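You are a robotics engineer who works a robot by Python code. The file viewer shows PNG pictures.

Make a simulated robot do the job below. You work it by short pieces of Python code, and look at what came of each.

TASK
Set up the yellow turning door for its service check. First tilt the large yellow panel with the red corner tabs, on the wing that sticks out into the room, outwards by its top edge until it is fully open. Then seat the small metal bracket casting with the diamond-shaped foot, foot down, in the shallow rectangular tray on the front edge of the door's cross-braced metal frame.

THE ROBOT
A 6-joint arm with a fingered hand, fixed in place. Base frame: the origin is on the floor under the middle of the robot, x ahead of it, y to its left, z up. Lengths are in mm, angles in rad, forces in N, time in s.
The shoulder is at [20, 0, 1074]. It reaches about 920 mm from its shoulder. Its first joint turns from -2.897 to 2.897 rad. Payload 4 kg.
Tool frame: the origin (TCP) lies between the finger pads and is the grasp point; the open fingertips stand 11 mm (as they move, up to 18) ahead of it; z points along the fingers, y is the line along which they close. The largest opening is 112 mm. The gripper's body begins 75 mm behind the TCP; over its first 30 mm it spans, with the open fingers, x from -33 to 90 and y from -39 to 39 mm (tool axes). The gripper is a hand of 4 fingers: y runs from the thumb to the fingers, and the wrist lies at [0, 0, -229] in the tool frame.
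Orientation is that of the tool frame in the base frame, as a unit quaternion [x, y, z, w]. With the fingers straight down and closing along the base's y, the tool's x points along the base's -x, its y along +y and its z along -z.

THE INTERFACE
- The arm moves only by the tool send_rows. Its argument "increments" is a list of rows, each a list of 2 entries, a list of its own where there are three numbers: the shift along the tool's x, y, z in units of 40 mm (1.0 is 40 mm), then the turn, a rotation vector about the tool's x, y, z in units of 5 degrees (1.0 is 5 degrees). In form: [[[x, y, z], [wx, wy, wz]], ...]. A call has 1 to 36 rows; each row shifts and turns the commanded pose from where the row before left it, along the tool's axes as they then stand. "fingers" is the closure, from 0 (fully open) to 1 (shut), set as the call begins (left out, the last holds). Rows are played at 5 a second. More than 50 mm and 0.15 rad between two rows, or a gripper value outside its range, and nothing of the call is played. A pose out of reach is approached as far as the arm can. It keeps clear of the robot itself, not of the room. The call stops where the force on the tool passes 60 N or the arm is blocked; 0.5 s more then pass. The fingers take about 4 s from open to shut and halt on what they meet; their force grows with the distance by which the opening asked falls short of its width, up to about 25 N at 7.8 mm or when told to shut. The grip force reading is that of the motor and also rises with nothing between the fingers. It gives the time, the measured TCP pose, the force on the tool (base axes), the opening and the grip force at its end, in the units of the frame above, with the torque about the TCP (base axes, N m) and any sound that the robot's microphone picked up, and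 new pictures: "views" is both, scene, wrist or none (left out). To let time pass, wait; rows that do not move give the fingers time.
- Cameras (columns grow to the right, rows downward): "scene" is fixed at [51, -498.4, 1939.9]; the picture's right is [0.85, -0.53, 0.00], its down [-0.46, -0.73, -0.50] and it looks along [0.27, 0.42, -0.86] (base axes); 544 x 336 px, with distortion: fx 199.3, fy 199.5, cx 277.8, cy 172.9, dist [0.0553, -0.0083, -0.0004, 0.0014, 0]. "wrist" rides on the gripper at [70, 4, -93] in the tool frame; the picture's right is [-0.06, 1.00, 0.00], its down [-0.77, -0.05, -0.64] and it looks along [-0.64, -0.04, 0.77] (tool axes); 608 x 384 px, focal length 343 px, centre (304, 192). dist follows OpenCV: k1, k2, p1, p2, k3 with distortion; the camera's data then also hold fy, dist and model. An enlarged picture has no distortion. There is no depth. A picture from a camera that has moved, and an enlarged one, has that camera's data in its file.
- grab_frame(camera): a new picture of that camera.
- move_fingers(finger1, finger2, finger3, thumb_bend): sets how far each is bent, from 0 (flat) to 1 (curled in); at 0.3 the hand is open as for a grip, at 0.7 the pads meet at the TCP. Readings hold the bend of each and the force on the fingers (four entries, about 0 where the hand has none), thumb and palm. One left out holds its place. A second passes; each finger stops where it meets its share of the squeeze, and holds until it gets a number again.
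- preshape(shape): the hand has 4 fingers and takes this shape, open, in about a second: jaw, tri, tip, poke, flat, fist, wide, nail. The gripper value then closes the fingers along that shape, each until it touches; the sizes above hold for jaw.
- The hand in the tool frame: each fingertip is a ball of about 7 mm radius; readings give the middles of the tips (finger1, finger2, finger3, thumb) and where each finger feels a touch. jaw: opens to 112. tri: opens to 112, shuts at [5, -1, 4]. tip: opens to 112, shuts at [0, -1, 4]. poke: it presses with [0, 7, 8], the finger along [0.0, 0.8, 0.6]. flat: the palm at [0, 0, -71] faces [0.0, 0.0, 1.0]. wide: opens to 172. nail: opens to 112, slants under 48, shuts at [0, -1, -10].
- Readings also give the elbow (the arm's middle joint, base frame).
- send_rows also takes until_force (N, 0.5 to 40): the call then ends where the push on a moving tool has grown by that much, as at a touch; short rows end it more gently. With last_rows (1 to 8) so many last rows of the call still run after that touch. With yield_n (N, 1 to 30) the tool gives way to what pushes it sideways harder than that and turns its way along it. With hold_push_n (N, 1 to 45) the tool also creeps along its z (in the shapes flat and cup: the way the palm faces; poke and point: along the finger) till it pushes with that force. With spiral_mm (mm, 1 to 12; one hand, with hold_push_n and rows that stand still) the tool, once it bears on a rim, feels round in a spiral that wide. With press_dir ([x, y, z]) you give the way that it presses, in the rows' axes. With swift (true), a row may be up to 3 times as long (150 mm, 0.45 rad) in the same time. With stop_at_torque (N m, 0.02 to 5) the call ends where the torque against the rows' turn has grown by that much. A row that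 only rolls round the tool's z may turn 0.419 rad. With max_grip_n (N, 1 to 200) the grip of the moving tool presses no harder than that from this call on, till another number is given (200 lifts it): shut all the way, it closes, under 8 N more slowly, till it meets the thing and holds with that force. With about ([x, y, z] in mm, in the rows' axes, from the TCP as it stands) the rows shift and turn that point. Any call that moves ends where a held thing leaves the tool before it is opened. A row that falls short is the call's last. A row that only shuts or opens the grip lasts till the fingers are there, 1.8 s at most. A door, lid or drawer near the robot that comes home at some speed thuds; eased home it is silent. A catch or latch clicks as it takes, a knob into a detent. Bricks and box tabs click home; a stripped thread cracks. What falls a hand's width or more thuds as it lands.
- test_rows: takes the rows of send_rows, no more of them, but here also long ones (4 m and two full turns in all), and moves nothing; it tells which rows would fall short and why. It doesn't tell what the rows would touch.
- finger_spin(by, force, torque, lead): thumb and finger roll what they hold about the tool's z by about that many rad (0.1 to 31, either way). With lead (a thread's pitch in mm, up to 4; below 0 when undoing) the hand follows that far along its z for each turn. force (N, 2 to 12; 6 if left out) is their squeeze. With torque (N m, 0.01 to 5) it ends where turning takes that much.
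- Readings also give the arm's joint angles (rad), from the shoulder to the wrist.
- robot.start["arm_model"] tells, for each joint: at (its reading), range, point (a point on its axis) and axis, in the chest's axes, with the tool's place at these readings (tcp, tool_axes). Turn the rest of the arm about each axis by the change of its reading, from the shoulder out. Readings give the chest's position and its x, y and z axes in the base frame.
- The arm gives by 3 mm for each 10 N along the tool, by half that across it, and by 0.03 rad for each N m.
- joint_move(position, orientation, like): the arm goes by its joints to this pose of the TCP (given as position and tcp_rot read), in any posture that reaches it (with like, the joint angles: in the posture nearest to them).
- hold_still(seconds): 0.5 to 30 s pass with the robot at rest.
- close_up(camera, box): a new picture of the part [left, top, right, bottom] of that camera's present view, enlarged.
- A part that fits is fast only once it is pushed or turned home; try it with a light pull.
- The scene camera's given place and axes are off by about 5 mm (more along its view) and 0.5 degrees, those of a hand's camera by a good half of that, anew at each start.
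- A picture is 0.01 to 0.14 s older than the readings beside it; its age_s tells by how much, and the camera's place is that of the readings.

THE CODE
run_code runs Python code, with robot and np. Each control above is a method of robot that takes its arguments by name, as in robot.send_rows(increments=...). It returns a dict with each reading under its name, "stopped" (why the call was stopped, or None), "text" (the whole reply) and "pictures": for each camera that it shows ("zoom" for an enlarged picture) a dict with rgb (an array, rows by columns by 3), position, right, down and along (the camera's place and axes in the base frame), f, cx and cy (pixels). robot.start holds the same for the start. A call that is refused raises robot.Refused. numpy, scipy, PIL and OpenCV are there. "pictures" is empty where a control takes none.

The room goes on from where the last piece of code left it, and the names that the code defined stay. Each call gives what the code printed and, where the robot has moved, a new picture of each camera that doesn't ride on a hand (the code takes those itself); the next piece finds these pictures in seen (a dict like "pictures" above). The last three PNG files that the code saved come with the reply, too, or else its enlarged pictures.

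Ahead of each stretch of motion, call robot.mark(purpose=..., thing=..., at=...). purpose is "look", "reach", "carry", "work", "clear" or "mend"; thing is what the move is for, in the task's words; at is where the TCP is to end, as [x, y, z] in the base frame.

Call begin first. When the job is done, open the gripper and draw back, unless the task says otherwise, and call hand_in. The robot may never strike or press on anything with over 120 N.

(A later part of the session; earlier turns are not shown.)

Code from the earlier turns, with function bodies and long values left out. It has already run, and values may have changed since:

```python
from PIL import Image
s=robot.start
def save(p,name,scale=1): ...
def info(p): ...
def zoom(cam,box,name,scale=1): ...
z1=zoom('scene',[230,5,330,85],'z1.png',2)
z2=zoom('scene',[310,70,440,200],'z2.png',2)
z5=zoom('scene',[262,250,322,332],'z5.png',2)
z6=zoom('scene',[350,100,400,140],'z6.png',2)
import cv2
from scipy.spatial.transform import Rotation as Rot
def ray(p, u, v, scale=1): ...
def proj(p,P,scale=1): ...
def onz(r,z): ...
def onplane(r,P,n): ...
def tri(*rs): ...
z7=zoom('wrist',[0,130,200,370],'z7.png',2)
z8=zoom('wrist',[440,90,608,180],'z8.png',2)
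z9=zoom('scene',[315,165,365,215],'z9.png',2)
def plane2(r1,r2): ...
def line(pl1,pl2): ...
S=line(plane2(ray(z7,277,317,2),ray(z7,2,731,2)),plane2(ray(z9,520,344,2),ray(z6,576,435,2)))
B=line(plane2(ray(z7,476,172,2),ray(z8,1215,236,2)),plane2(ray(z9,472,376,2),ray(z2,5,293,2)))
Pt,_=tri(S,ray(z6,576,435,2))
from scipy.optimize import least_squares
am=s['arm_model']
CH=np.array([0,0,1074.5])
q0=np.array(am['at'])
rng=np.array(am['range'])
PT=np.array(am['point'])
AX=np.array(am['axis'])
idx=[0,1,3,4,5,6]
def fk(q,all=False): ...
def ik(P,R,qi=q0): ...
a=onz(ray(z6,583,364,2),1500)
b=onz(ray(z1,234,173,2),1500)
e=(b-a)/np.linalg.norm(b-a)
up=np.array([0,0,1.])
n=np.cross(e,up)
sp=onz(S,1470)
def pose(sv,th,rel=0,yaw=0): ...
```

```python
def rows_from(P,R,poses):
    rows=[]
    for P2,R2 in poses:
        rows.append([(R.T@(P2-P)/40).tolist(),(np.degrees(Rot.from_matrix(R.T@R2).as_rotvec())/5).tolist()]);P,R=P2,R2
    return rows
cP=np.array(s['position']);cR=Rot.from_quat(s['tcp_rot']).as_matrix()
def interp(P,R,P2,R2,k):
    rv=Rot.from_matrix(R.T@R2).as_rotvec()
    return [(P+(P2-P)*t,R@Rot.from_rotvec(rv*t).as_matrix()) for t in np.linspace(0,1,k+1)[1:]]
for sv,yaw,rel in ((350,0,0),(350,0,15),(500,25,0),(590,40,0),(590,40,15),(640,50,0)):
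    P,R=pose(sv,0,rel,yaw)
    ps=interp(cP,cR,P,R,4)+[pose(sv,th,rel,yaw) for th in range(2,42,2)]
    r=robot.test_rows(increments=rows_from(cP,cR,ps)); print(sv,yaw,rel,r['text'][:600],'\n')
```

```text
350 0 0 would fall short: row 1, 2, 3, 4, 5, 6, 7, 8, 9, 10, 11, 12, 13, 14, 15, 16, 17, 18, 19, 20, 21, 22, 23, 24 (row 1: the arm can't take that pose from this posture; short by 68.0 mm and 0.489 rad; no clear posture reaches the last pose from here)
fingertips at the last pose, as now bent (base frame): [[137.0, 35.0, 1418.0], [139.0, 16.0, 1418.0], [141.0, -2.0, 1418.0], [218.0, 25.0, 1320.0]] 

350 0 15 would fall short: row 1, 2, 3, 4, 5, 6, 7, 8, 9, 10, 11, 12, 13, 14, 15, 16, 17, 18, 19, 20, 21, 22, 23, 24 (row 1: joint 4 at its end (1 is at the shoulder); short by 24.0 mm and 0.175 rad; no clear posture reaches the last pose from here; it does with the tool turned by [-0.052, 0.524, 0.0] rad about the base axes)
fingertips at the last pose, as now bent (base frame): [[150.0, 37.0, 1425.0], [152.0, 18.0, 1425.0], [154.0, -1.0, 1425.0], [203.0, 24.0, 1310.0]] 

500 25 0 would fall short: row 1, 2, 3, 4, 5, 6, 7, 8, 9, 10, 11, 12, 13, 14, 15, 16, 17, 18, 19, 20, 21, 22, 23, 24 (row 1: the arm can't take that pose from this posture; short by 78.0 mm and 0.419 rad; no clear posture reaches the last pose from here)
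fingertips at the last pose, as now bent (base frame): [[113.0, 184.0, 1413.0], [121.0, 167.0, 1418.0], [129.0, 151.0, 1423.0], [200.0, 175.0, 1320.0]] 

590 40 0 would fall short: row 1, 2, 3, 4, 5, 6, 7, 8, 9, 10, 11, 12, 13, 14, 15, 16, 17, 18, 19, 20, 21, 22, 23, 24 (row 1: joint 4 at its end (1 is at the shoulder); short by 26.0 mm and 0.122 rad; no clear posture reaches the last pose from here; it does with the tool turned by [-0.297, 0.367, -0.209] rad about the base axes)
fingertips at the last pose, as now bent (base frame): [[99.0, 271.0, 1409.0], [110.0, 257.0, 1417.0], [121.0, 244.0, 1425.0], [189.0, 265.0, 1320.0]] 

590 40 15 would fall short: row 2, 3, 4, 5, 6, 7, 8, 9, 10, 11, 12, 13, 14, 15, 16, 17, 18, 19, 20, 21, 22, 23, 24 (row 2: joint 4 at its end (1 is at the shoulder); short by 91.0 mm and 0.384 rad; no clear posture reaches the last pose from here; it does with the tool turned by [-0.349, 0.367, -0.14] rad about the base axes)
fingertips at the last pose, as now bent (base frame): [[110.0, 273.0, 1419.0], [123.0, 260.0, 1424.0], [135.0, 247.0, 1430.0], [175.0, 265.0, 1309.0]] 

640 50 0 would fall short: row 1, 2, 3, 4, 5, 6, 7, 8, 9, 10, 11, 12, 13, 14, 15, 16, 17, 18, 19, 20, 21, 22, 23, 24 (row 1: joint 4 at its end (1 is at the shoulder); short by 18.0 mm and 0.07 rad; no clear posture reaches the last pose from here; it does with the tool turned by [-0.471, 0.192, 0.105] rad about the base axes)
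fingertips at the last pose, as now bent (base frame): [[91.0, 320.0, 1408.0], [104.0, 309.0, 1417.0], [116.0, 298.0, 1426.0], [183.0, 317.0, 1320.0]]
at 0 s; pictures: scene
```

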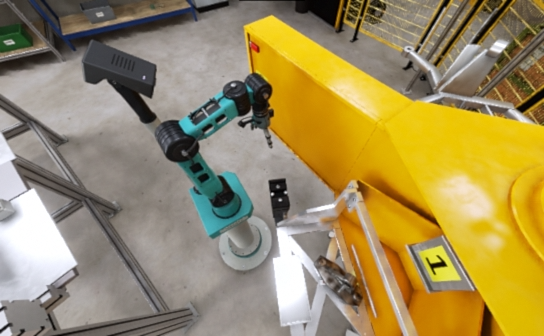

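```python
def jpath(qa,qb,k): return [fk(qa+(qb-qa)*t) for t in np.linspace(0,1,k+1)[1:]]
for sv,yaw,rel in ((350,0,0),(350,0,15),(500,20,0),(500,25,10),(590,35,0),(590,40,0),(590,40,15),(640,45,0),(640,50,10)):
    P,R=pose(sv,0,rel,yaw); q,err=ik(P,R,q0)
    ps=jpath(q0,q,10)+[pose(sv,th,rel,yaw) for th in range(2,42,2)]
    r=robot.test_rows(increments=rows_from(cP,cR,ps)); print(sv,yaw,rel,q.round(2),r['text'].split('\n')[0][:300],'\n')
```

```text
350 0 0 [-0.14 -0.25  0.    1.84  0.02 -0.02  0.  ] would fall short: row 21, 22, 23, 24, 25, 26, 27, 28, 29, 30 (row 21: the arm can't take that pose from this posture; short by 14.0 mm and 0.035 rad; no clear posture reaches the last pose from here) 

350 0 15 [-0.14 -0.2   0.    1.59  0.02  0.43 -0.  ] would fall short: row 20, 21, 22, 23, 24, 25, 26, 27, 28, 29, 30 (row 20: the arm can't take that pose from this posture; short by 7.0 mm and 0.017 rad; no clear posture reaches the last pose from here; it does with the tool turned by [-0.052, 0.524, 0.0] rad about the base axes) 

500 20 0 [-0.37 -0.18  0.    1.78 -0.09 -0.03 -0.  ] would fall short: row 23, 24, 25, 26, 27, 28, 29, 30 (row 23: joint 3, 4 at its end (1 is at the shoulder); short by 18.0 mm and 0.035 rad; no clear posture reaches the last pose from here) 

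500 25 10 [-0.23 -0.15  0.    1.63 -0.33  0.24  0.1 ] would fall short: row 23, 24, 25, 26, 27, 28, 29, 30 (row 23: joint 4 at its end (1 is at the shoulder); short by 10.0 mm and 0.017 rad; no clear posture reaches the last pose from here; it does with the tool turned by [-0.244, 0.454, -0.105] rad about the base axes) 

590 35 0 [-0.41 -0.08  0.    1.68 -0.31 -0.03 -0.01] would fall short: row 25, 26, 27, 28, 29, 30 (row 25: joint 3 at its end (1 is at the shoulder); short by 15.0 mm and 0.035 rad; no clear posture reaches the last pose from here) 

590 40 0 [-0.31 -0.05  0.    1.65 -0.5  -0.03 -0.02] would fall short: row 25, 26, 27, 28, 29, 30 (row 25: joint 3 at its end (1 is at the shoulder); short by 4.0 mm and 0.0 rad; no clear posture reaches the last pose from here; it does with the tool turned by [-0.297, 0.367, -0.209] rad about the base axes) 

590 40 15 [-0.29 -0.01  0.    1.45 -0.55  0.31  0.24] would fall short: row 27, 28, 29, 30 (row 27: joint 3, 4 at its end (1 is at the shoulder); short by 13.0 mm and 0.017 rad; no clear posture reaches the last pose from here; it does with the tool turned by [-0.349, 0.367, -0.14] rad about the base axes) 

640 45 0 [-0.41  0.01  0.    1.58 -0.49 -0.02 -0.01] would fall short: row 27, 28, 29, 30 (row 27: joint 3 at its end (1 is at the shoulder); short by 16.0 mm and 0.035 rad; no clear posture reaches the last pose from here; it does with the tool turned by [-0.471, 0.209, 0.122] rad about the base axes) 

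640 50 10 [-0.32  0.07  0.    1.43 -0.68  0.17  0.18] would fall short: row 28, 29, 30 (row 28: joint 3 at its end (1 is at the shoulder); short by 8.0 mm and 0.017 rad; no clear posture reaches the last pose from here; it does with the tool turned by [-0.192, 0.14, -0.105] rad about the base axes)
at 0 s; pictures: scene
```

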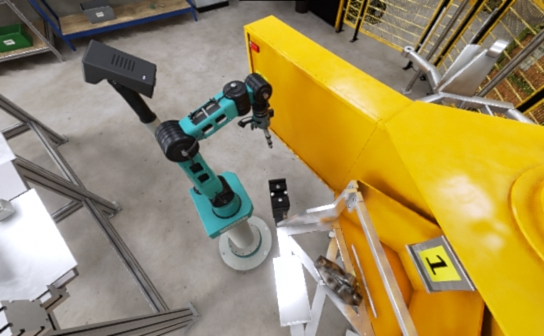

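```python
def ease(k):
    t=np.linspace(0,1,k+1); v=np.minimum(1,np.minimum(t,1-t)/0.2+0.15); v=(v[1:]+v[:-1])/2
    return np.cumsum(v)/v.sum()
HP=np.array([[x,y,z] for x in(-33,33) for y in(-72,93) for z in(11,-75)]+[[95,y,z] for y in(-30,30) for z in(-70,-120)])
SV,YAW=575,35
Pg,Rg=pose(SV,0,0,YAW); Pp=Pg-Rg[:,2]*55
qp,err=ik(Pp,Rg,q0); print(Pg,Pp,qp,err)
ps=[fk(q0+(qp-q0)*t) for t in ease(22)]
for P,R in ps: print(P.round(),round((((HP@R.T)+P-a)@n).max()),end='; ')
rows=rows_from(cP,cR,ps)
print(max(np.linalg.norm(r[0])*40 for r in rows),max(np.radians(np.linalg.norm(r[1])*5) for r in rows))
print(robot.test_rows(increments=rows)['text'])
```

```text
[ 463.427  280.74  1492.   ] [ 422.246  244.283 1492.   ] [-0.234 -0.216  0.     1.812 -0.49  -0.022 -0.011] 1.7646435547760132e-13
[ 297.   21. 1291.] -148; [ 305.   24. 1290.] -136; [ 318.   29. 1291.] -120; [ 334.   36. 1292.] -100; [ 350.   46. 1295.] -80; [ 366.   56. 1300.] -61; [ 380.   67. 1306.] -43; [ 394.   79. 1313.] -28; [ 406.   93. 1322.] -15; [ 416.  106. 1332.] -4; [ 425.  121. 1344.] 4; [ 432.  135. 1356.] 10; [ 438.  150. 1370.] 14; [ 441.  165. 1385.] 16; [ 443.  179. 1400.] 15; [ 443.  193. 1416.] 13; [ 441.  207. 1433.] 9; [ 437.  219. 1450.] 4; [ 433.  230. 1466.] -3; [ 428.  237. 1479.] -8; [ 424.  242. 1487.] -12; [ 422.  244. 1492.] -14; 21.514850723563896 0.11616350863281656
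every row is in reach
fingertips at the last pose, as now bent (base frame): [[413.0, 261.0, 1553.0], [426.0, 247.0, 1553.0], [438.0, 233.0, 1553.0], [424.0, 246.0, 1427.0]]
at 0 s; pictures: scene
```

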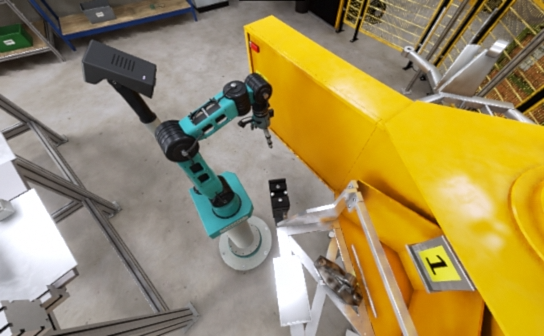

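```python
HP=np.array([[x,y,11] for x in(-26,26) for y in(-40,93)]+[[x,y,-75] for x in(-33,33) for y in(-72,72)]+[[95,y,z] for y in(-30,30) for z in(-70,-120)])
ps=[];q=q0
for t in ease(22):
    P,R=fk(q0+(qp-q0)*t); h=np.array([R[0,2],R[1,2],0]);h/=np.linalg.norm(h)
    P=P-h*55*np.sin(np.pi*t); ps.append((P,R)); q,err=ik(P,R,q)
    print(P.round(),round((((HP@R.T)+P-a)@n).max()),q.round(2),round(err,1))
rows=rows_from(cP,cR,ps)
print(robot.test_rows(increments=rows)['text'])
```

```text
[ 294.   21. 1291.] -155 [-0.08 -0.17  0.    1.68 -0.01  1.61 -1.48] 0.0
[ 298.   24. 1290.] -150 [-0.08 -0.18  0.    1.69 -0.02  1.57 -1.44] 0.0
[ 304.   28. 1291.] -140 [-0.08 -0.2   0.    1.71 -0.05  1.51 -1.37] 0.0
[ 312.   33. 1292.] -128 [-0.08 -0.22  0.    1.74 -0.08  1.43 -1.3 ] 0.0
[ 321.   40. 1295.] -116 [-0.08 -0.25  0.    1.76 -0.12  1.34 -1.22] 0.0
[ 330.   48. 1300.] -104 [-0.08 -0.27  0.    1.78 -0.16  1.26 -1.14] 0.0
[ 338.   57. 1306.] -92 [-0.07 -0.29  0.    1.8  -0.2   1.18 -1.06] 0.0
[ 347.   66. 1313.] -81 [-0.07 -0.3   0.    1.82 -0.24  1.09 -0.98] 0.0
[ 356.   76. 1322.] -71 [-0.06 -0.31  0.    1.83 -0.28  1.01 -0.9 ] 0.0
[ 365.   87. 1332.] -62 [-0.05 -0.32  0.    1.84 -0.33  0.92 -0.82] 0.0
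[ 374.  100. 1344.] -53 [-0.05 -0.32  0.    1.85 -0.36  0.83 -0.74] 0.0
[ 383.  113. 1356.] -46 [-0.05 -0.32  0.    1.85 -0.4   0.74 -0.66] 0.0
[ 391.  127. 1370.] -39 [-0.05 -0.32  0.    1.85 -0.42  0.65 -0.58] 0.0
[ 399.  142. 1385.] -33 [-0.07 -0.31  0.    1.85 -0.44  0.56 -0.5 ] 0.0
[ 406.  157. 1400.] -28 [-0.08 -0.3   0.    1.85 -0.46  0.47 -0.43] 0.0
[ 412.  173. 1416.] -24 [-0.1  -0.29  0.    1.85 -0.47  0.38 -0.35] 0.0
[ 417.  190. 1433.] -21 [-0.13 -0.27  0.    1.84 -0.48  0.29 -0.27] 0.0
[ 420.  206. 1450.] -19 [-0.16 -0.26  0.    1.83 -0.48  0.2  -0.2 ] 0.0
[ 422.  221. 1466.] -18 [-0.19 -0.24  0.    1.83 -0.49  0.11 -0.13] 0.0
[ 423.  233. 1479.] -18 [-0.21 -0.23  0.    1.82 -0.49  0.05 -0.07] 0.0
[ 423.  240. 1487.] -18 [-0.23 -0.22  0.    1.81 -0.49  0.   -0.03] 0.0
[ 422.  244. 1492.] -18 [-0.23 -0.22  0.    1.81 -0.49 -0.02 -0.01] 0.0
every row is in reach
fingertips at the last pose, as now bent (base frame): [[413.0, 261.0, 1553.0], [425.0, 247.0, 1553.0], [438.0, 233.0, 1553.0], [424.0, 246.0, 1427.0]]
at 0 s; pictures: scene
```

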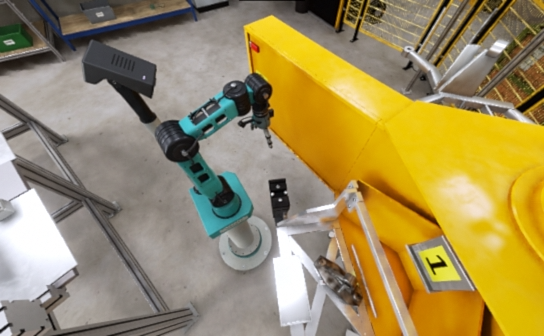

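```python
last=s
def upd(r,show=True):
    global last,cP,cR,cq
    last=r;cP=np.array(r['position'],float);cR=Rot.from_quat(r['tcp_rot']).as_matrix();cq=np.array(r['joint angles'])
    if show: print(r['text'])
    return r
Pp=Pg-Rg[:,2]*68
qp,err=ik(Pp,Rg,q0)
ps=[]
for t in ease(22):
    P,R=fk(q0+(qp-q0)*t); h=np.array([R[0,2],R[1,2],0]);h/=np.linalg.norm(h)
    ps.append((P-h*52*np.sin(np.pi*t),R))
rows=rows_from(cP,cR,ps)
t_=robot.test_rows(increments=rows)['text'];print(t_)
assert t_.startswith('every')
robot.mark(purpose='reach',thing='top edge of the large yellow panel',at=Pg.round().tolist())
upd(robot.preshape(shape='tip'))
upd(robot.send_rows(increments=rows,fingers=0.72))
w1=robot.grab_frame(camera='wrist')['pictures']['wrist']; save(w1,'w1.png',2); print(info(w1))
```

```text
every row is in reach
fingertips at the last pose, as now bent (base frame): [[403.0, 252.0, 1553.0], [416.0, 238.0, 1553.0], [429.0, 224.0, 1553.0], [414.0, 237.0, 1427.0]]
clock: 0.9
position: [292.2, 20.7, 1291.9]
tcp_rot: [0.0, 1.0, 0.0, 0.0]
wrist_force: [0.3, -0.1, 0.0]
moment: [0.01, 0.0, 0.03]
width: 111.9
grip_force: 0.0
shape: tip
bend: [0.03, 0.3, 0.03, 0.27]
finger forces: [0.0, 0.0, 0.0, 0.0, 0.0, 0.0]
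fingertips: [[18.8, 84.9, -8.7], [-0.4, 61.9, 4.7], [-18.8, 84.3, -9.0], [0.5, -63.8, 3.1]]
joint angles: [-0.073, -0.162, 0.0, 1.672, 0.0, 1.632, -1.497]
elbow: [-4.1, -4.6, 1461.2]
chest position: [-0.6, 0.6, 1074.5]
chest axes: [[1.0, 0.0, 0.0], [0.0, 1.0, 0.0], [0.0, 0.0, 1.0]]
clock: 5.8
position: [412.2, 236.6, 1492.3]
tcp_rot: [0.29, 0.647, 0.643, 0.291]
wrist_force: [-0.6, -0.5, -0.5]
moment: [-0.04, 0.02, 0.0]
width: 31.9
grip_force: 0.0
shape: tip
bend: [0.03, 0.59, 0.03, 0.58]
finger forces: [0.1, 0.0, 0.1, 0.0, 0.0, 0.0]
fingertips: [[18.5, 83.9, -8.2], [0.2, 22.3, 3.3], [-19.0, 83.8, -8.0], [-0.5, -24.0, 3.1]]
joint angles: [-0.194, -0.246, 0.0, 1.834, -0.529, -0.012, -0.012]
elbow: [-36.8, -11.6, 1458.2]
joints allow a turn about the tool's z of: [2.967, -2.967]
chest position: [-0.6, 0.6, 1074.5]
chest axes: [[1.0, 0.0, 0.0], [0.0, 1.0, 0.0], [0.0, 0.0, 1.0]]
{'position': array([ 297.3,  227.4, 1494.9]), 'right': array([ 0.042, -0.044,  0.998]), 'down': array([ 0.025, -0.999, -0.045]), 'along': array([ 0.999,  0.027, -0.041]), 'f': 343.2, 'cx': 304.0, 'cy': 192.0, 'age_s': 0.118}
at 6 s; pictures: scene, w1.png
```

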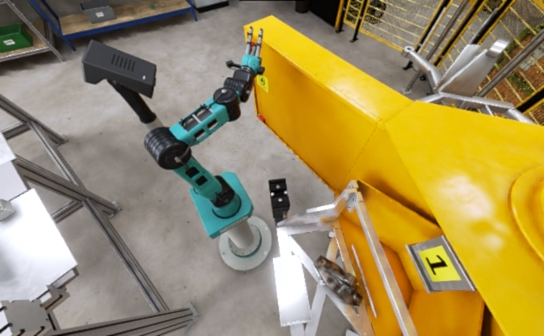

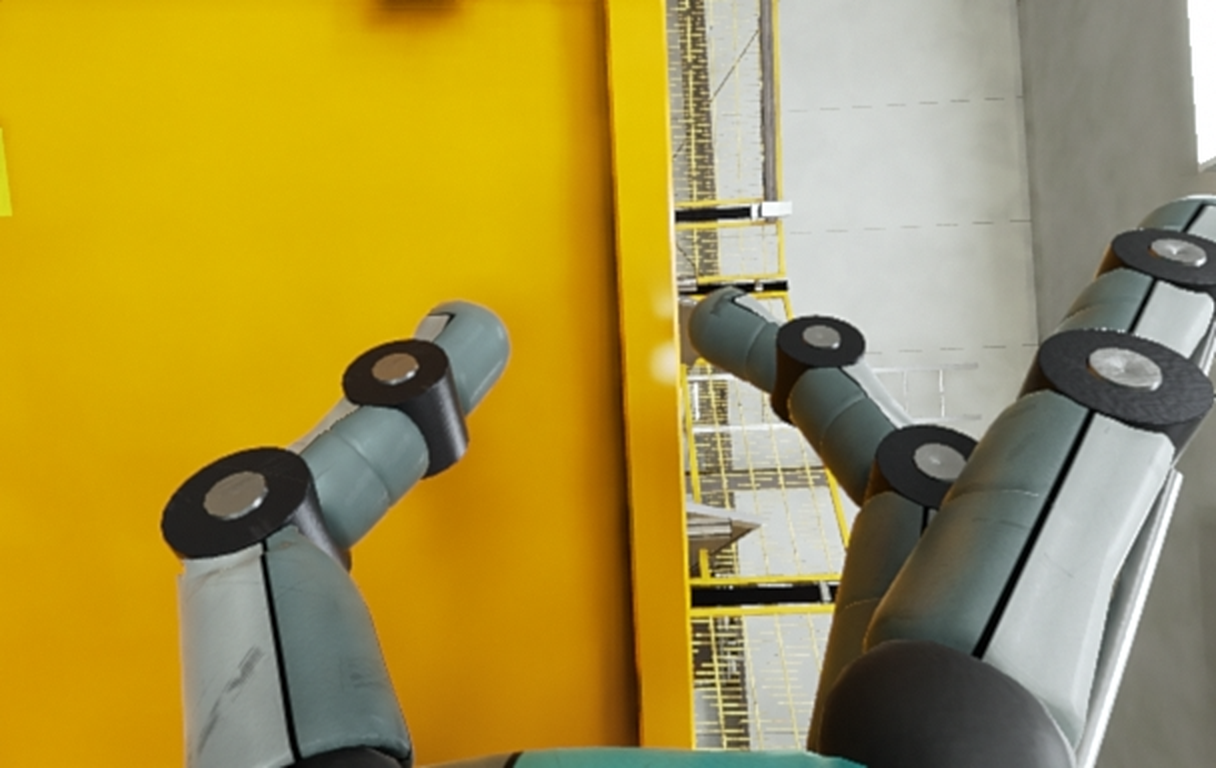

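```python
z12=zoom('wrist',[280,60,380,140],'z12.png',2)
for uv in [(666,5),(677,300),(694,740),(608,5),(621,300),(641,740)]:
    print(uv,onplane(ray(w1,*uv,2),a,n))
z13=zoom('scene',[235,15,295,130],'z13.png',2)
tips=[cP+cR@np.array(t) for t in last['fingertips']]
print([proj(z13,t,2).round() for t in tips],[proj(w1,t,2).round() for t in tips])
z14=zoom('scene',[245,105,285,135],'z14.png',2)
```

```text
z12.png (384, 608, 3) {'position': array([ 297.3,  227.4, 1494.9]), 'right': array([ 0.042, -0.044,  0.998]), 'down': array([ 0.025, -0.999, -0.045]), 'along': array([ 0.999,  0.027, -0.041]), 'f': 1647.3, 'cx': 179.2, 'cy': 633.6, 'age_s': 0.118}
(666, 5) [ 455.942  319.827 1505.709]
(677, 300) [ 463.728  251.68  1505.558]
(694, 740) [ 476.471  140.141 1505.463]
(608, 5) [ 455.843  320.7   1492.163]
(621, 300) [ 463.651  252.35  1491.996]
(641, 740) [ 476.433  140.476 1491.88 ]
z13.png (333, 544, 3) {'position': array([  51. , -498.4, 1939.9]), 'right': array([ 0.847, -0.532,  0.   ]), 'down': array([-0.46 , -0.733, -0.502]), 'along': array([ 0.267,  0.425, -0.865]), 'f': 600.4, 'cx': 310.3, 'cy': 461.1, 'age_s': 0.127}
[array([446.,  58.]), array([491., 160.]), array([505.,  67.]), array([498., 232.])] [array([1227.,  243.]), array([750., 328.]), array([1114.,  439.]), array([481., 347.])]
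z14.png (333, 544, 3) {'position': array([  51. , -498.4, 1939.9]), 'right': array([ 0.847, -0.532,  0.   ]), 'down': array([-0.46 , -0.733, -0.502]), 'along': array([ 0.267,  0.425, -0.865]), 'f': 2237.7, 'cx': 414.9, 'cy': 756.4, 'age_s': 0.127}
at 6 s; pictures: z12.png, z13.png, z14.png
```

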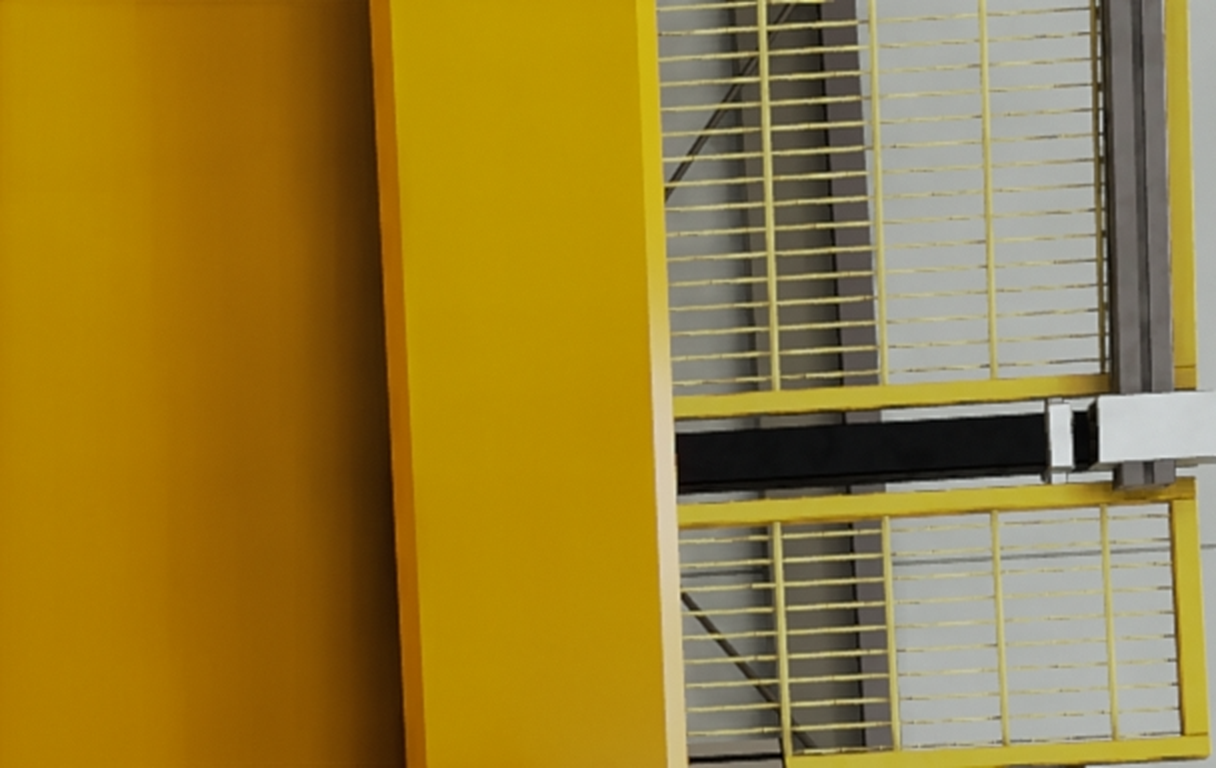

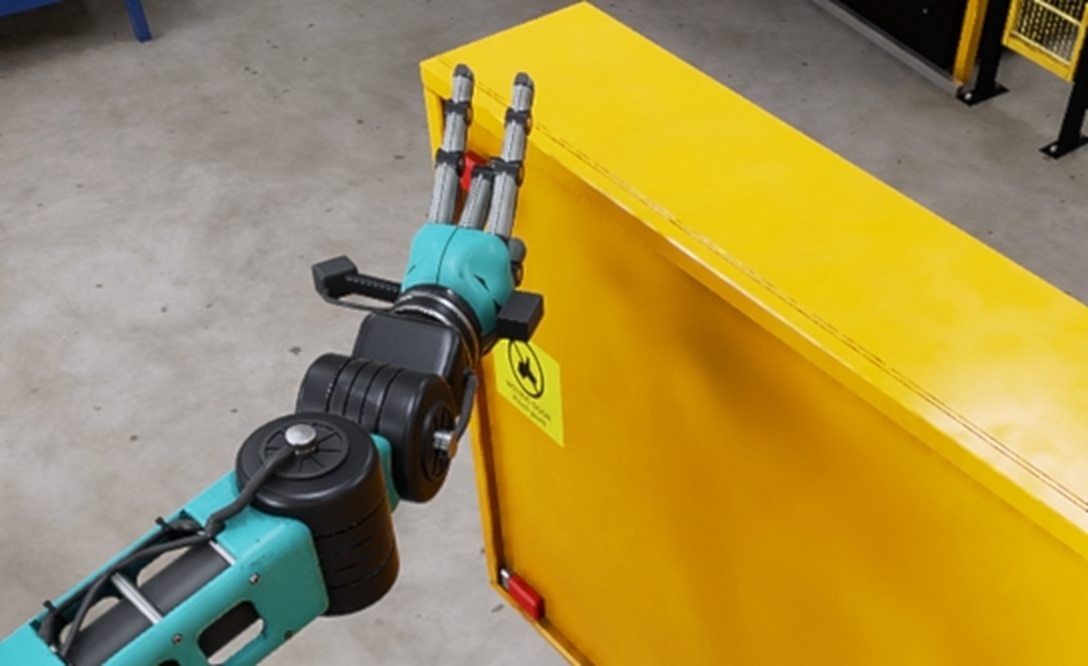

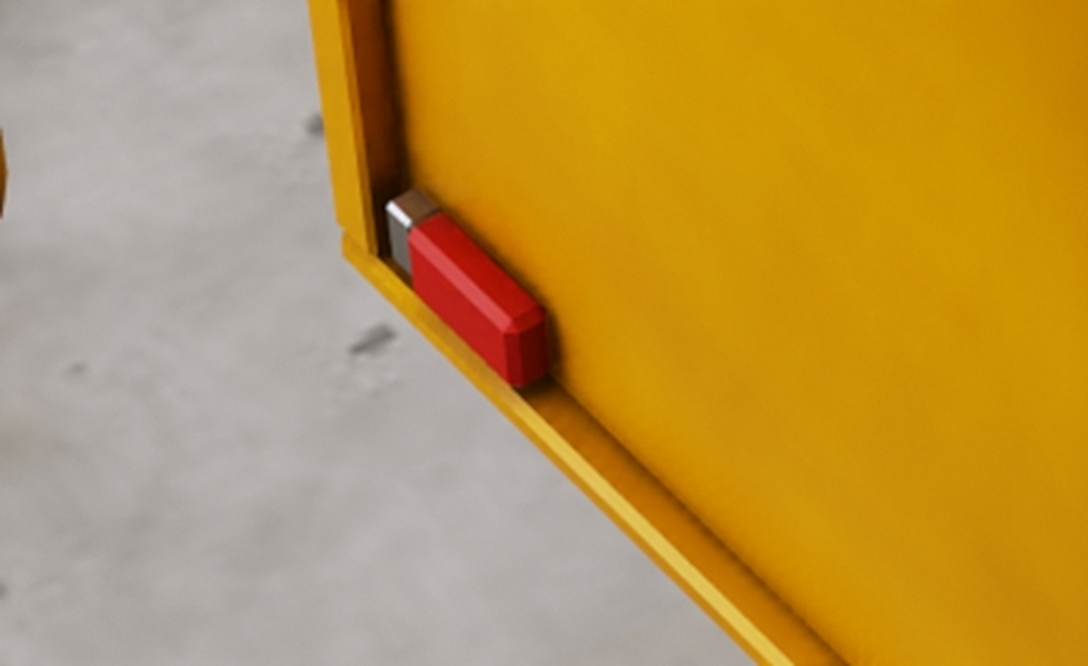

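```python
zt=Rg[:,2]
P0=cP.copy()
ps=[]
for d,h in ((7,3),(17,6),(28,7),(38,7),(46,7),(51,7),(54,7),(56,7),(58,7),(60,7),(62,7),(64,7),(66,7),(68,7),(70,7),(72,7),(74,7),(76,7)):
    ps.append((P0+zt*d+up*h,Rg))
upd(robot.send_rows(increments=rows_from(cP,cR,ps),until_force=3))
print((cP-a)@n,(cP-a)@e)
w2=robot.grab_frame(camera='wrist')['pictures']['wrist']; save(w2,'w2.png',2); print(info(w2))
```

```text
clock: 9.7
position: [457.3, 275.9, 1498.5]
tcp_rot: [0.293, 0.643, 0.646, 0.288]
wrist_force: [-2.1, -0.8, -0.4]
moment: [-0.01, 0.03, 0.01]
width: 30.6
grip_force: 0.0
shape: tip
bend: [0.03, 0.59, 0.03, 0.59]
finger forces: [0.0, 0.0, 0.0, 0.1, 1.7, 0.1]
fingertips: [[18.5, 83.9, -8.2], [0.2, 22.3, 3.3], [-19.0, 83.8, -8.0], [-0.5, -24.0, 3.1]]
touch: [-, -, -, [-5.6, -27.4, 11.9]]
joint angles: [-0.335, -0.106, 0.0, 1.688, -0.387, -0.012, 0.003]
elbow: [15.3, -1.7, 1464.7]
joints allow a turn about the tool's z of: [2.967, -2.967]
chest position: [-0.7, 0.6, 1074.5]
chest axes: [[1.0, 0.0, 0.0001], [0.0, 1.0, 0.0], [-0.0001, 0.0, 1.0]]
stopped in row 13: the force on the tool changed by as much as was asked; the commanded pose now lies on the row's line, as far along as the tool got
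-3.6372010210406067 570.8869206967768
{'position': array([ 342.6,  267.4, 1502.9]), 'right': array([ 0.046, -0.055,  0.998]), 'down': array([ 0.024, -0.998, -0.056]), 'along': array([ 0.999,  0.026, -0.044]), 'f': 343.2, 'cx': 304.0, 'cy': 192.0, 'age_s': 0.116}
at 10 s; pictures: scene, w2.png
```

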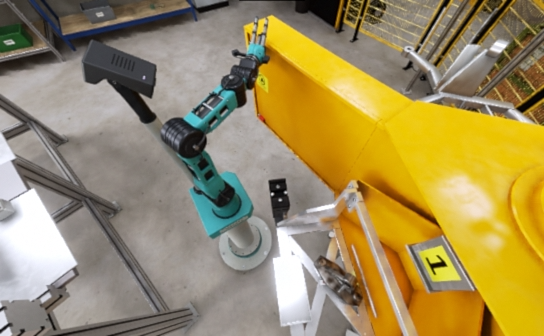

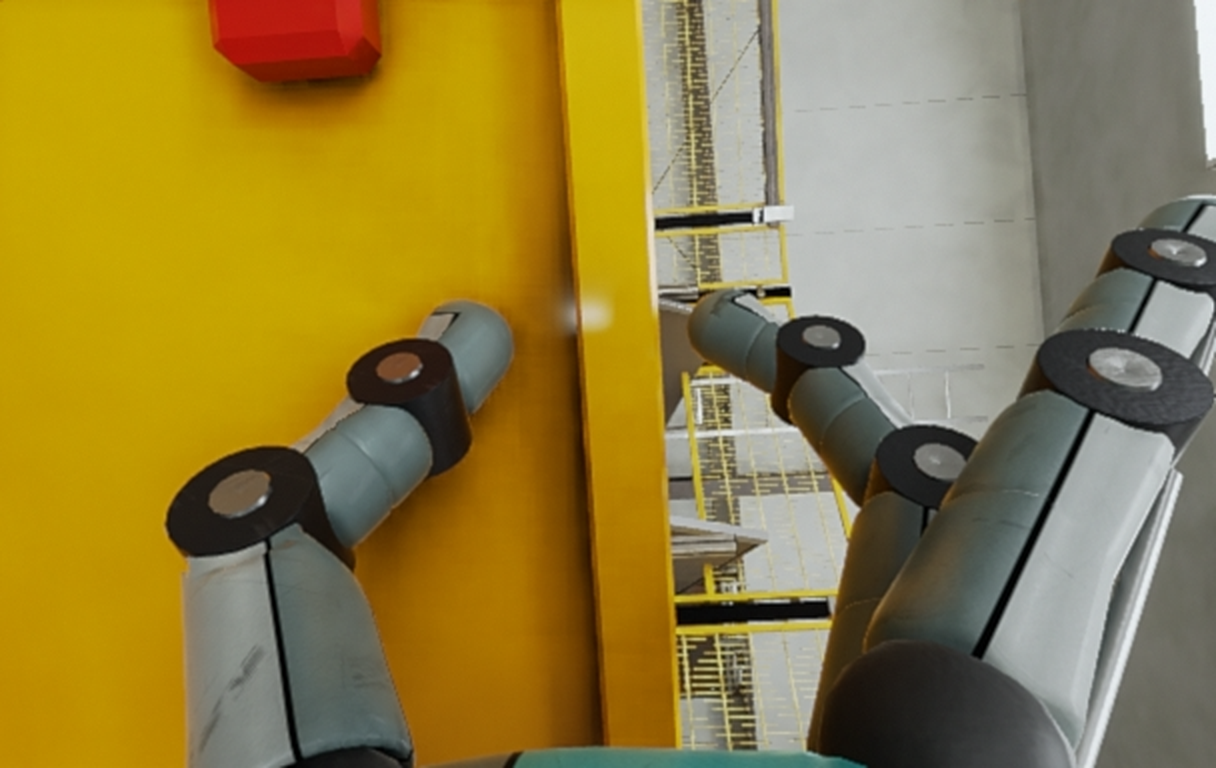

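```python
for uv in [(658,330),(579,330)]: print(onplane(ray(w2,*uv,2),a-6*n,n))
ps=[(cP+up*1.2,cR)]+[(cP+up*2.4,cR)]*6
upd(robot.send_rows(increments=rows_from(cP,cR,ps),fingers=1.0))
w3=robot.grab_frame(camera='wrist')['pictures']['wrist']; save(w3,'w3.png',2)
```

```text
[ 454.597  278.744 1506.503]
[ 454.51   279.504 1493.605]
clock: 11.6
position: [457.4, 276.4, 1500.1]
tcp_rot: [0.293, 0.644, 0.646, 0.286]
wrist_force: [-3.2, 1.2, -0.9]
mean force: [-4.71, -0.67, -0.17]
moment: [0.01, 0.09, 0.02]
width: 8.9
grip_force: 24.5
shape: tip
bend: [0.11, 0.66, 0.11, 0.68]
finger forces: [0.0, 21.7, 0.0, 0.0, 27.2, 0.1]
fingertips: [[17.8, 78.1, -3.4], [0.1, 11.9, 4.0], [-19.1, 78.4, -3.7], [-0.2, -9.1, 3.2]]
touch: [-, [-0.6, 9.0, 3.9], -, [-1.5, -6.5, 4.1]]
joint angles: [-0.333, -0.105, 0.0, 1.682, -0.393, -0.007, 0.005]
elbow: [18.0, -2.3, 1464.6]
joints allow a turn about the tool's z of: [2.967, -2.967]
chest position: [-0.7, 0.6, 1074.5]
chest axes: [[1.0, 0.0, 0.0001], [0.0, 1.0, 0.0], [-0.0001, 0.0, 1.0]]
at 12 s; pictures: scene, w3.png
```

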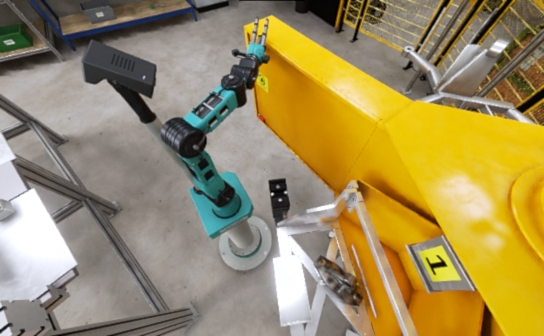

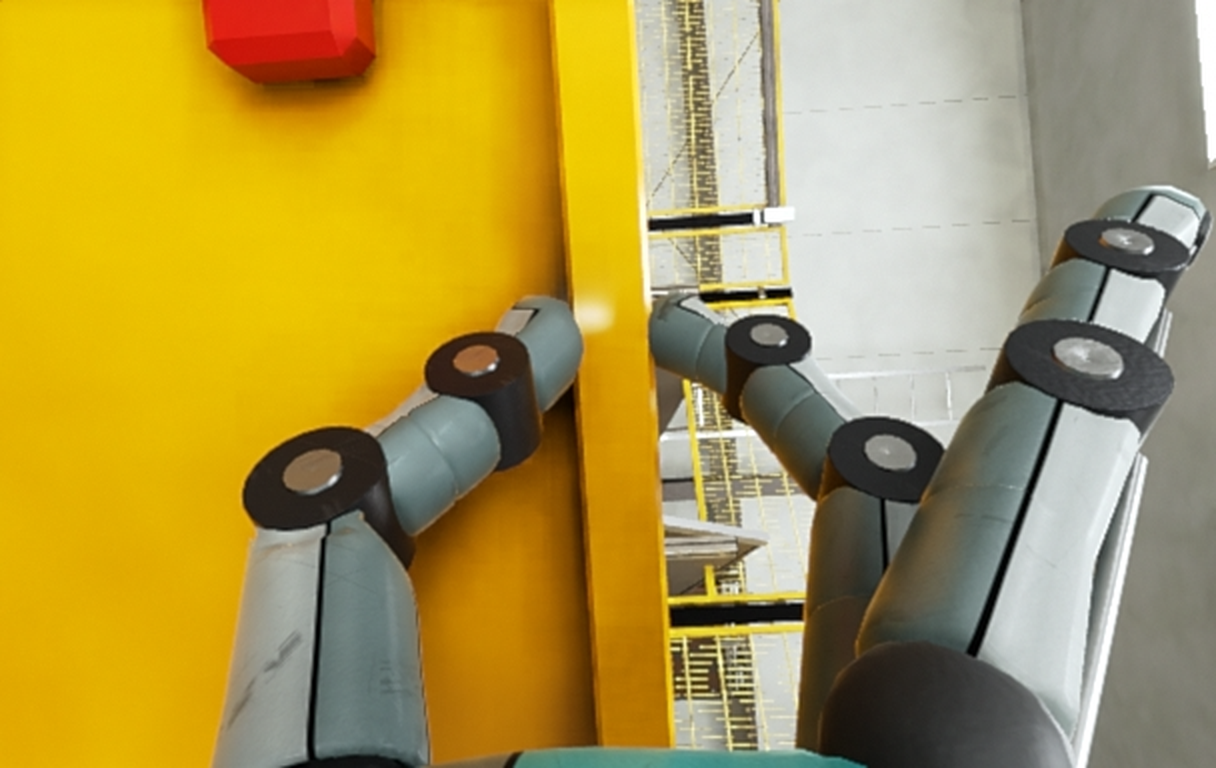

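```python
for r_ in (ray(z7,476,172,2),ray(z8,1215,236,2),ray(z9,472,376,2),ray(z14,343,257,2)):
    print(onplane(r_,a-6*n,n))
G0=cP.copy();R0=cR.copy()
H=a+e*((cP-a)@e)+n*4;H[2]=1008
def arc(th,H=H,rel=0):
    return H+Rot.from_rotvec(-e*np.radians(th)).as_matrix()@(G0-H), Rot.from_rotvec(-e*np.radians(th-rel)).as_matrix()@R0
def state():
    v=cP-H;v0=G0-H
    th=np.degrees(np.arctan2(-v@n,v[2])-np.arctan2(-v0@n,v0[2]))
    F=np.array(last.get('mean force',last['wrist_force'])); t=np.radians(th)
    rad=np.cos(t)*up-np.sin(t)*n; tan=-np.cos(t)*n-np.sin(t)*up
    print('theta %.2f dr %.1f de %.1f  F tan %.1f rad %.1f e %.1f'%(th,np.hypot(v@n,v[2])-np.hypot(v0@n,v0[2]),v@e,F@tan,F@rad,F@e));return th
robot.mark(purpose='work',thing='large yellow panel',at=arc(25)[0].round().tolist())
ps=[arc(t) for t in (0.2,0.5,0.9,1.4,2,2.7,3.4,4.1,4.8,5.5,6)]
upd(robot.send_rows(increments=rows_from(cP,cR,ps),until_force=32)); state()
w4=robot.grab_frame(camera='wrist')['pictures']['wrist']; save(w4,'w4.png',2)
```

```text
[ 510.96  -214.599 1004.139]
[ 442.927  380.893 1002.109]
[ 519.976 -293.517 1004.005]
[ 442.136  387.81  1007.748]
clock: 13.4
position: [431.8, 271.3, 1497.9]
tcp_rot: [0.274, 0.631, 0.657, 0.309]
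wrist_force: [0.5, -0.2, 0.0]
moment: [-0.05, 0.01, 0.02]
width: 0.2
grip_force: 2.4
shape: tip
bend: [0.07, 0.69, 0.07, 0.71]
finger forces: [0.0, 0.1, 0.0, 0.1, 0.0, 0.0]
fingertips: [[18.9, 82.0, -6.6], [-0.2, 6.5, 5.4], [-18.9, 82.3, -5.9], [0.2, -5.9, 1.5]]
joint angles: [-0.37, -0.178, 0.0, 1.796, -0.354, -0.099, -0.045]
elbow: [-9.4, -13.3, 1467.1]
joints allow a turn about the tool's z of: [2.967, -2.967]
chest position: [-0.6, 0.6, 1074.5]
chest axes: [[1.0, 0.0, 0.0], [0.0, 1.0, 0.0], [0.0, 0.0, 1.0]]
stopped in row 7: the held thing left the tool; the commanded pose is now the measured one
theta 3.04 dr -1.1 de -2.2  F tan -0.5 rad -0.0 e -0.3
at 13 s; pictures: scene, w4.png
```

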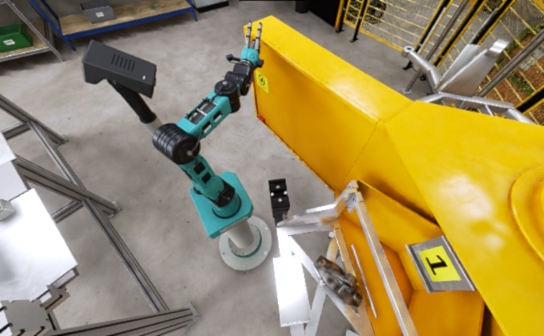

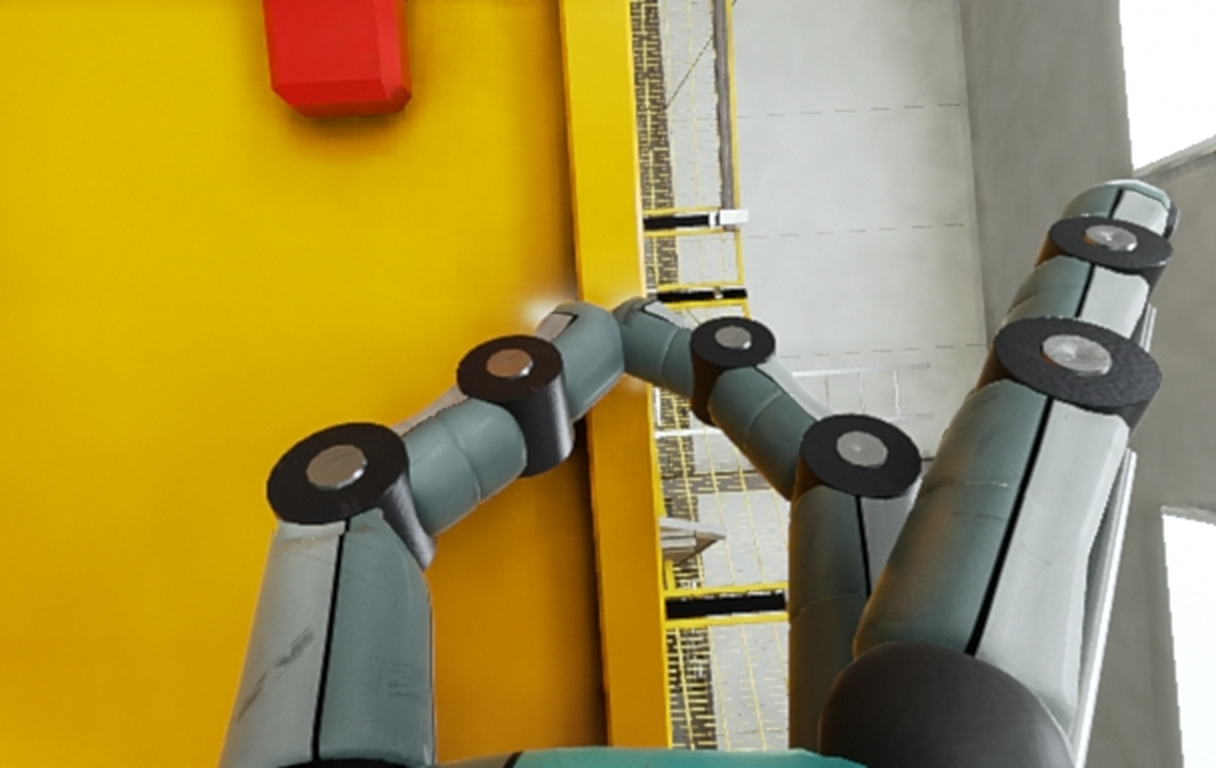

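```python
z15=zoom('scene',[350,100,400,140],'z15.png',2)
z16=zoom('scene',[235,12,285,62],'z16.png',2)
z17=zoom('scene',[245,105,285,135],'z17.png',2)
```

```text
z15.png (333, 544, 3) {'position': array([  51. , -498.4, 1939.9]), 'right': array([ 0.847, -0.532,  0.   ]), 'down': array([-0.46 , -0.733, -0.502]), 'along': array([ 0.267,  0.425, -0.865]), 'f': 1672.6, 'cx': -527.9, 'cy': 602.3, 'age_s': 0.102}
z16.png (333, 544, 3) {'position': array([  51. , -498.4, 1939.9]), 'right': array([ 0.847, -0.532,  0.   ]), 'down': array([-0.46 , -0.733, -0.502]), 'along': array([ 0.267,  0.425, -0.865]), 'f': 1410.5, 'cx': 396.4, 'cy': 1102.6, 'age_s': 0.102}
z17.png (333, 544, 3) {'position': array([  51. , -498.4, 1939.9]), 'right': array([ 0.847, -0.532,  0.   ]), 'down': array([-0.46 , -0.733, -0.502]), 'along': array([ 0.267,  0.425, -0.865]), 'f': 2237.7, 'cx': 414.9, 'cy': 756.4, 'age_s': 0.102}
at 13 s; pictures: z15.png, z16.png, z17.png
```

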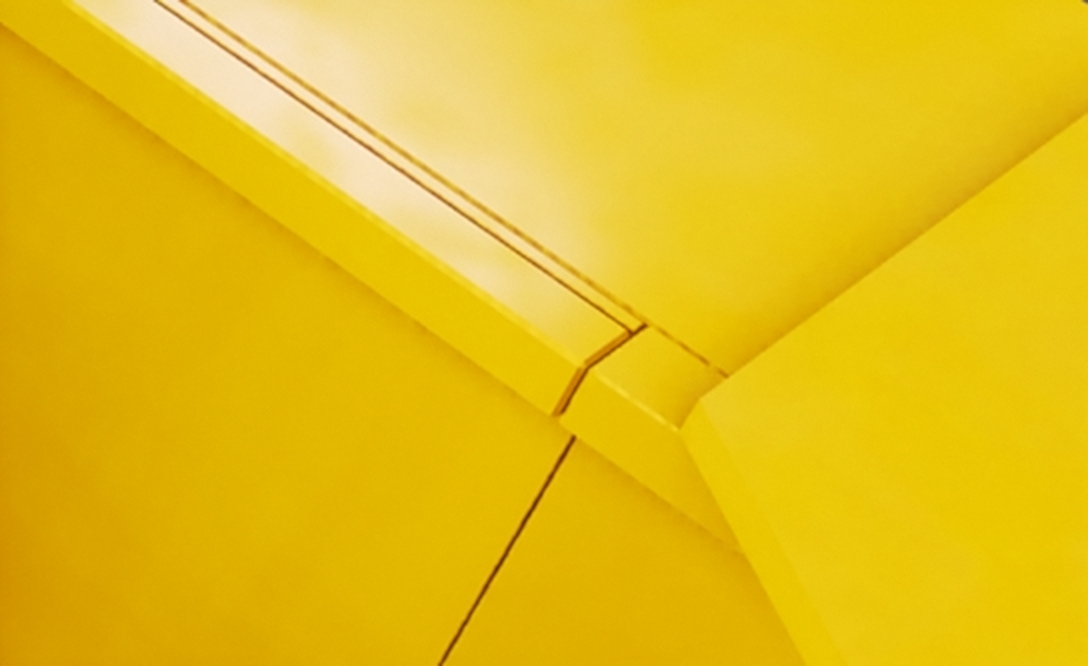

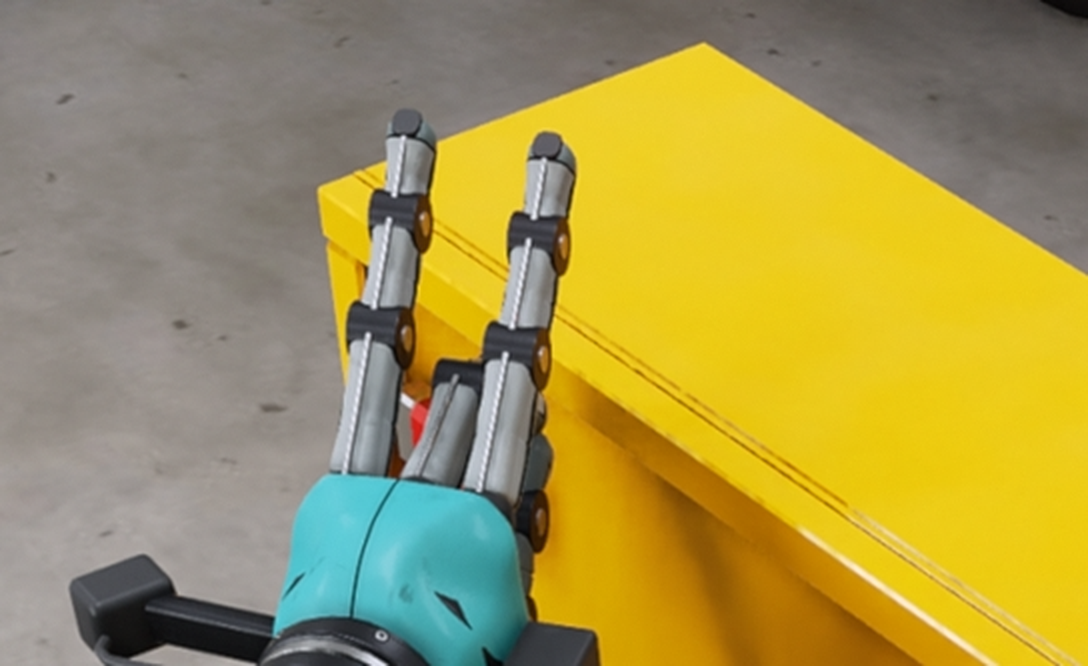

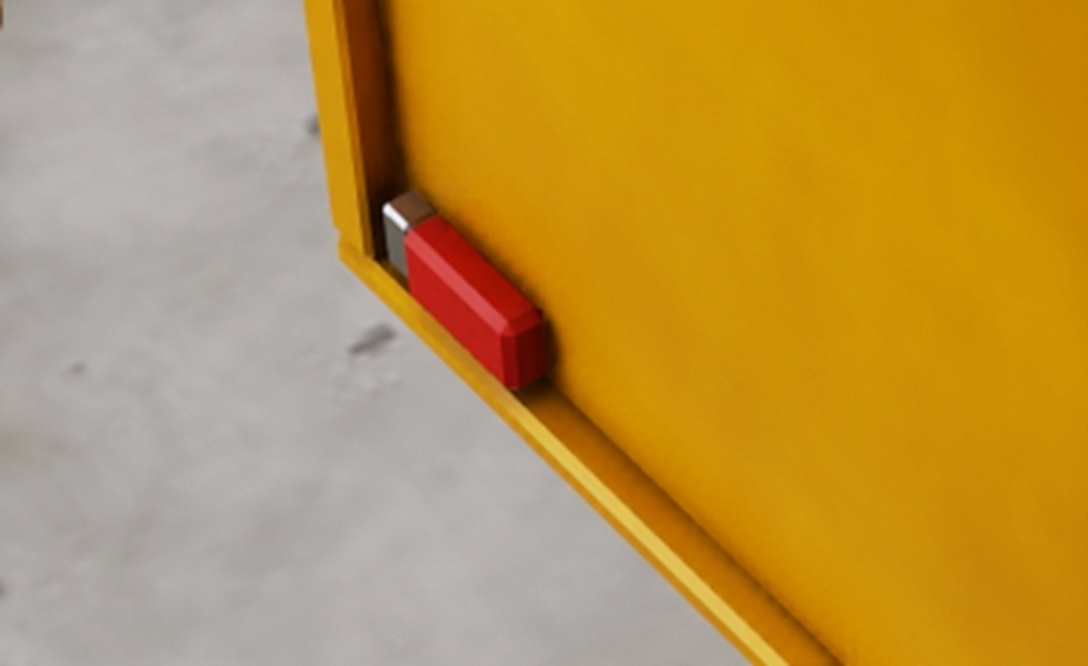

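```python
def shift(p1,p2,box):
    x0,y0,x1,y1=box
    g=lambda p: cv2.GaussianBlur(cv2.cvtColor(np.asarray(p['rgb']).astype(np.uint8),cv2.COLOR_RGB2GRAY).astype(np.float32),(0,0),0.8)
    M=np.array([[1,0,x0],[0,1,y0]],np.float32)
    c,M=cv2.findTransformECC(g(p1)[y0:y1,x0:x1],g(p2),M,cv2.MOTION_TRANSLATION,(3,100,1e-6),None,1)
    return M[:,2]-[x0,y0],round(c,3)
print('panel corner',shift(z6,z15,(255,160,292,204)),'fixed',shift(z6,z15,(325,170,375,230)))
print('tab',shift(z14,z17,(185,90,280,200)),'floor',shift(z14,z17,(20,150,195,220)))
z5b=robot.close_up(camera='scene',box=[262,250,322,332])['pictures']['zoom']
print('tray',shift(z5,z5b,(180,10,320,60)),shift(z5,z5b,(210,260,370,325)),'base',shift(z5,z5b,(40,40,110,95)))
im=np.asarray(w3['rgb']).astype(np.uint8)[120:230,230:390]
Image.fromarray(im).resize((1120,770),Image.BICUBIC).save('c.png')
z18=zoom('wrist',[220,110,400,240],'z18.png',2)
z19=zoom('wrist',[110,0,340,120],'z19.png',2)
```

```text
panel corner (array([-0.808,  0.844]), 0.998) fixed (array([-0.791,  0.786]), 0.984)
tab (array([-1.902,  1.184]), 0.998) floor (array([-0.208,  0.142]), 0.994)
tray (array([0.003, 0.756]), 1.0) (array([0.289, 0.991]), 0.997) base (array([ 0.02, -0.  ]), 1.0)
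z18.png (384, 608, 3) {'position': array([ 316.4,  264.2, 1495.2]), 'right': array([-0.017, -0.063,  0.998]), 'down': array([ 0.026, -0.998, -0.062]), 'along': array([1.   , 0.025, 0.019]), 'f': 1013.7, 'cx': 286.3, 'cy': 242.2, 'age_s': 0.126}
z19.png (384, 608, 3) {'position': array([ 316.4,  264.2, 1495.2]), 'right': array([-0.017, -0.063,  0.998]), 'down': array([ 0.026, -0.998, -0.062]), 'along': array([1.   , 0.025, 0.019]), 'f': 907.2, 'cx': 512.8, 'cy': 507.5, 'age_s': 0.126}
at 13 s; pictures: c.png, z18.png, z19.png
```

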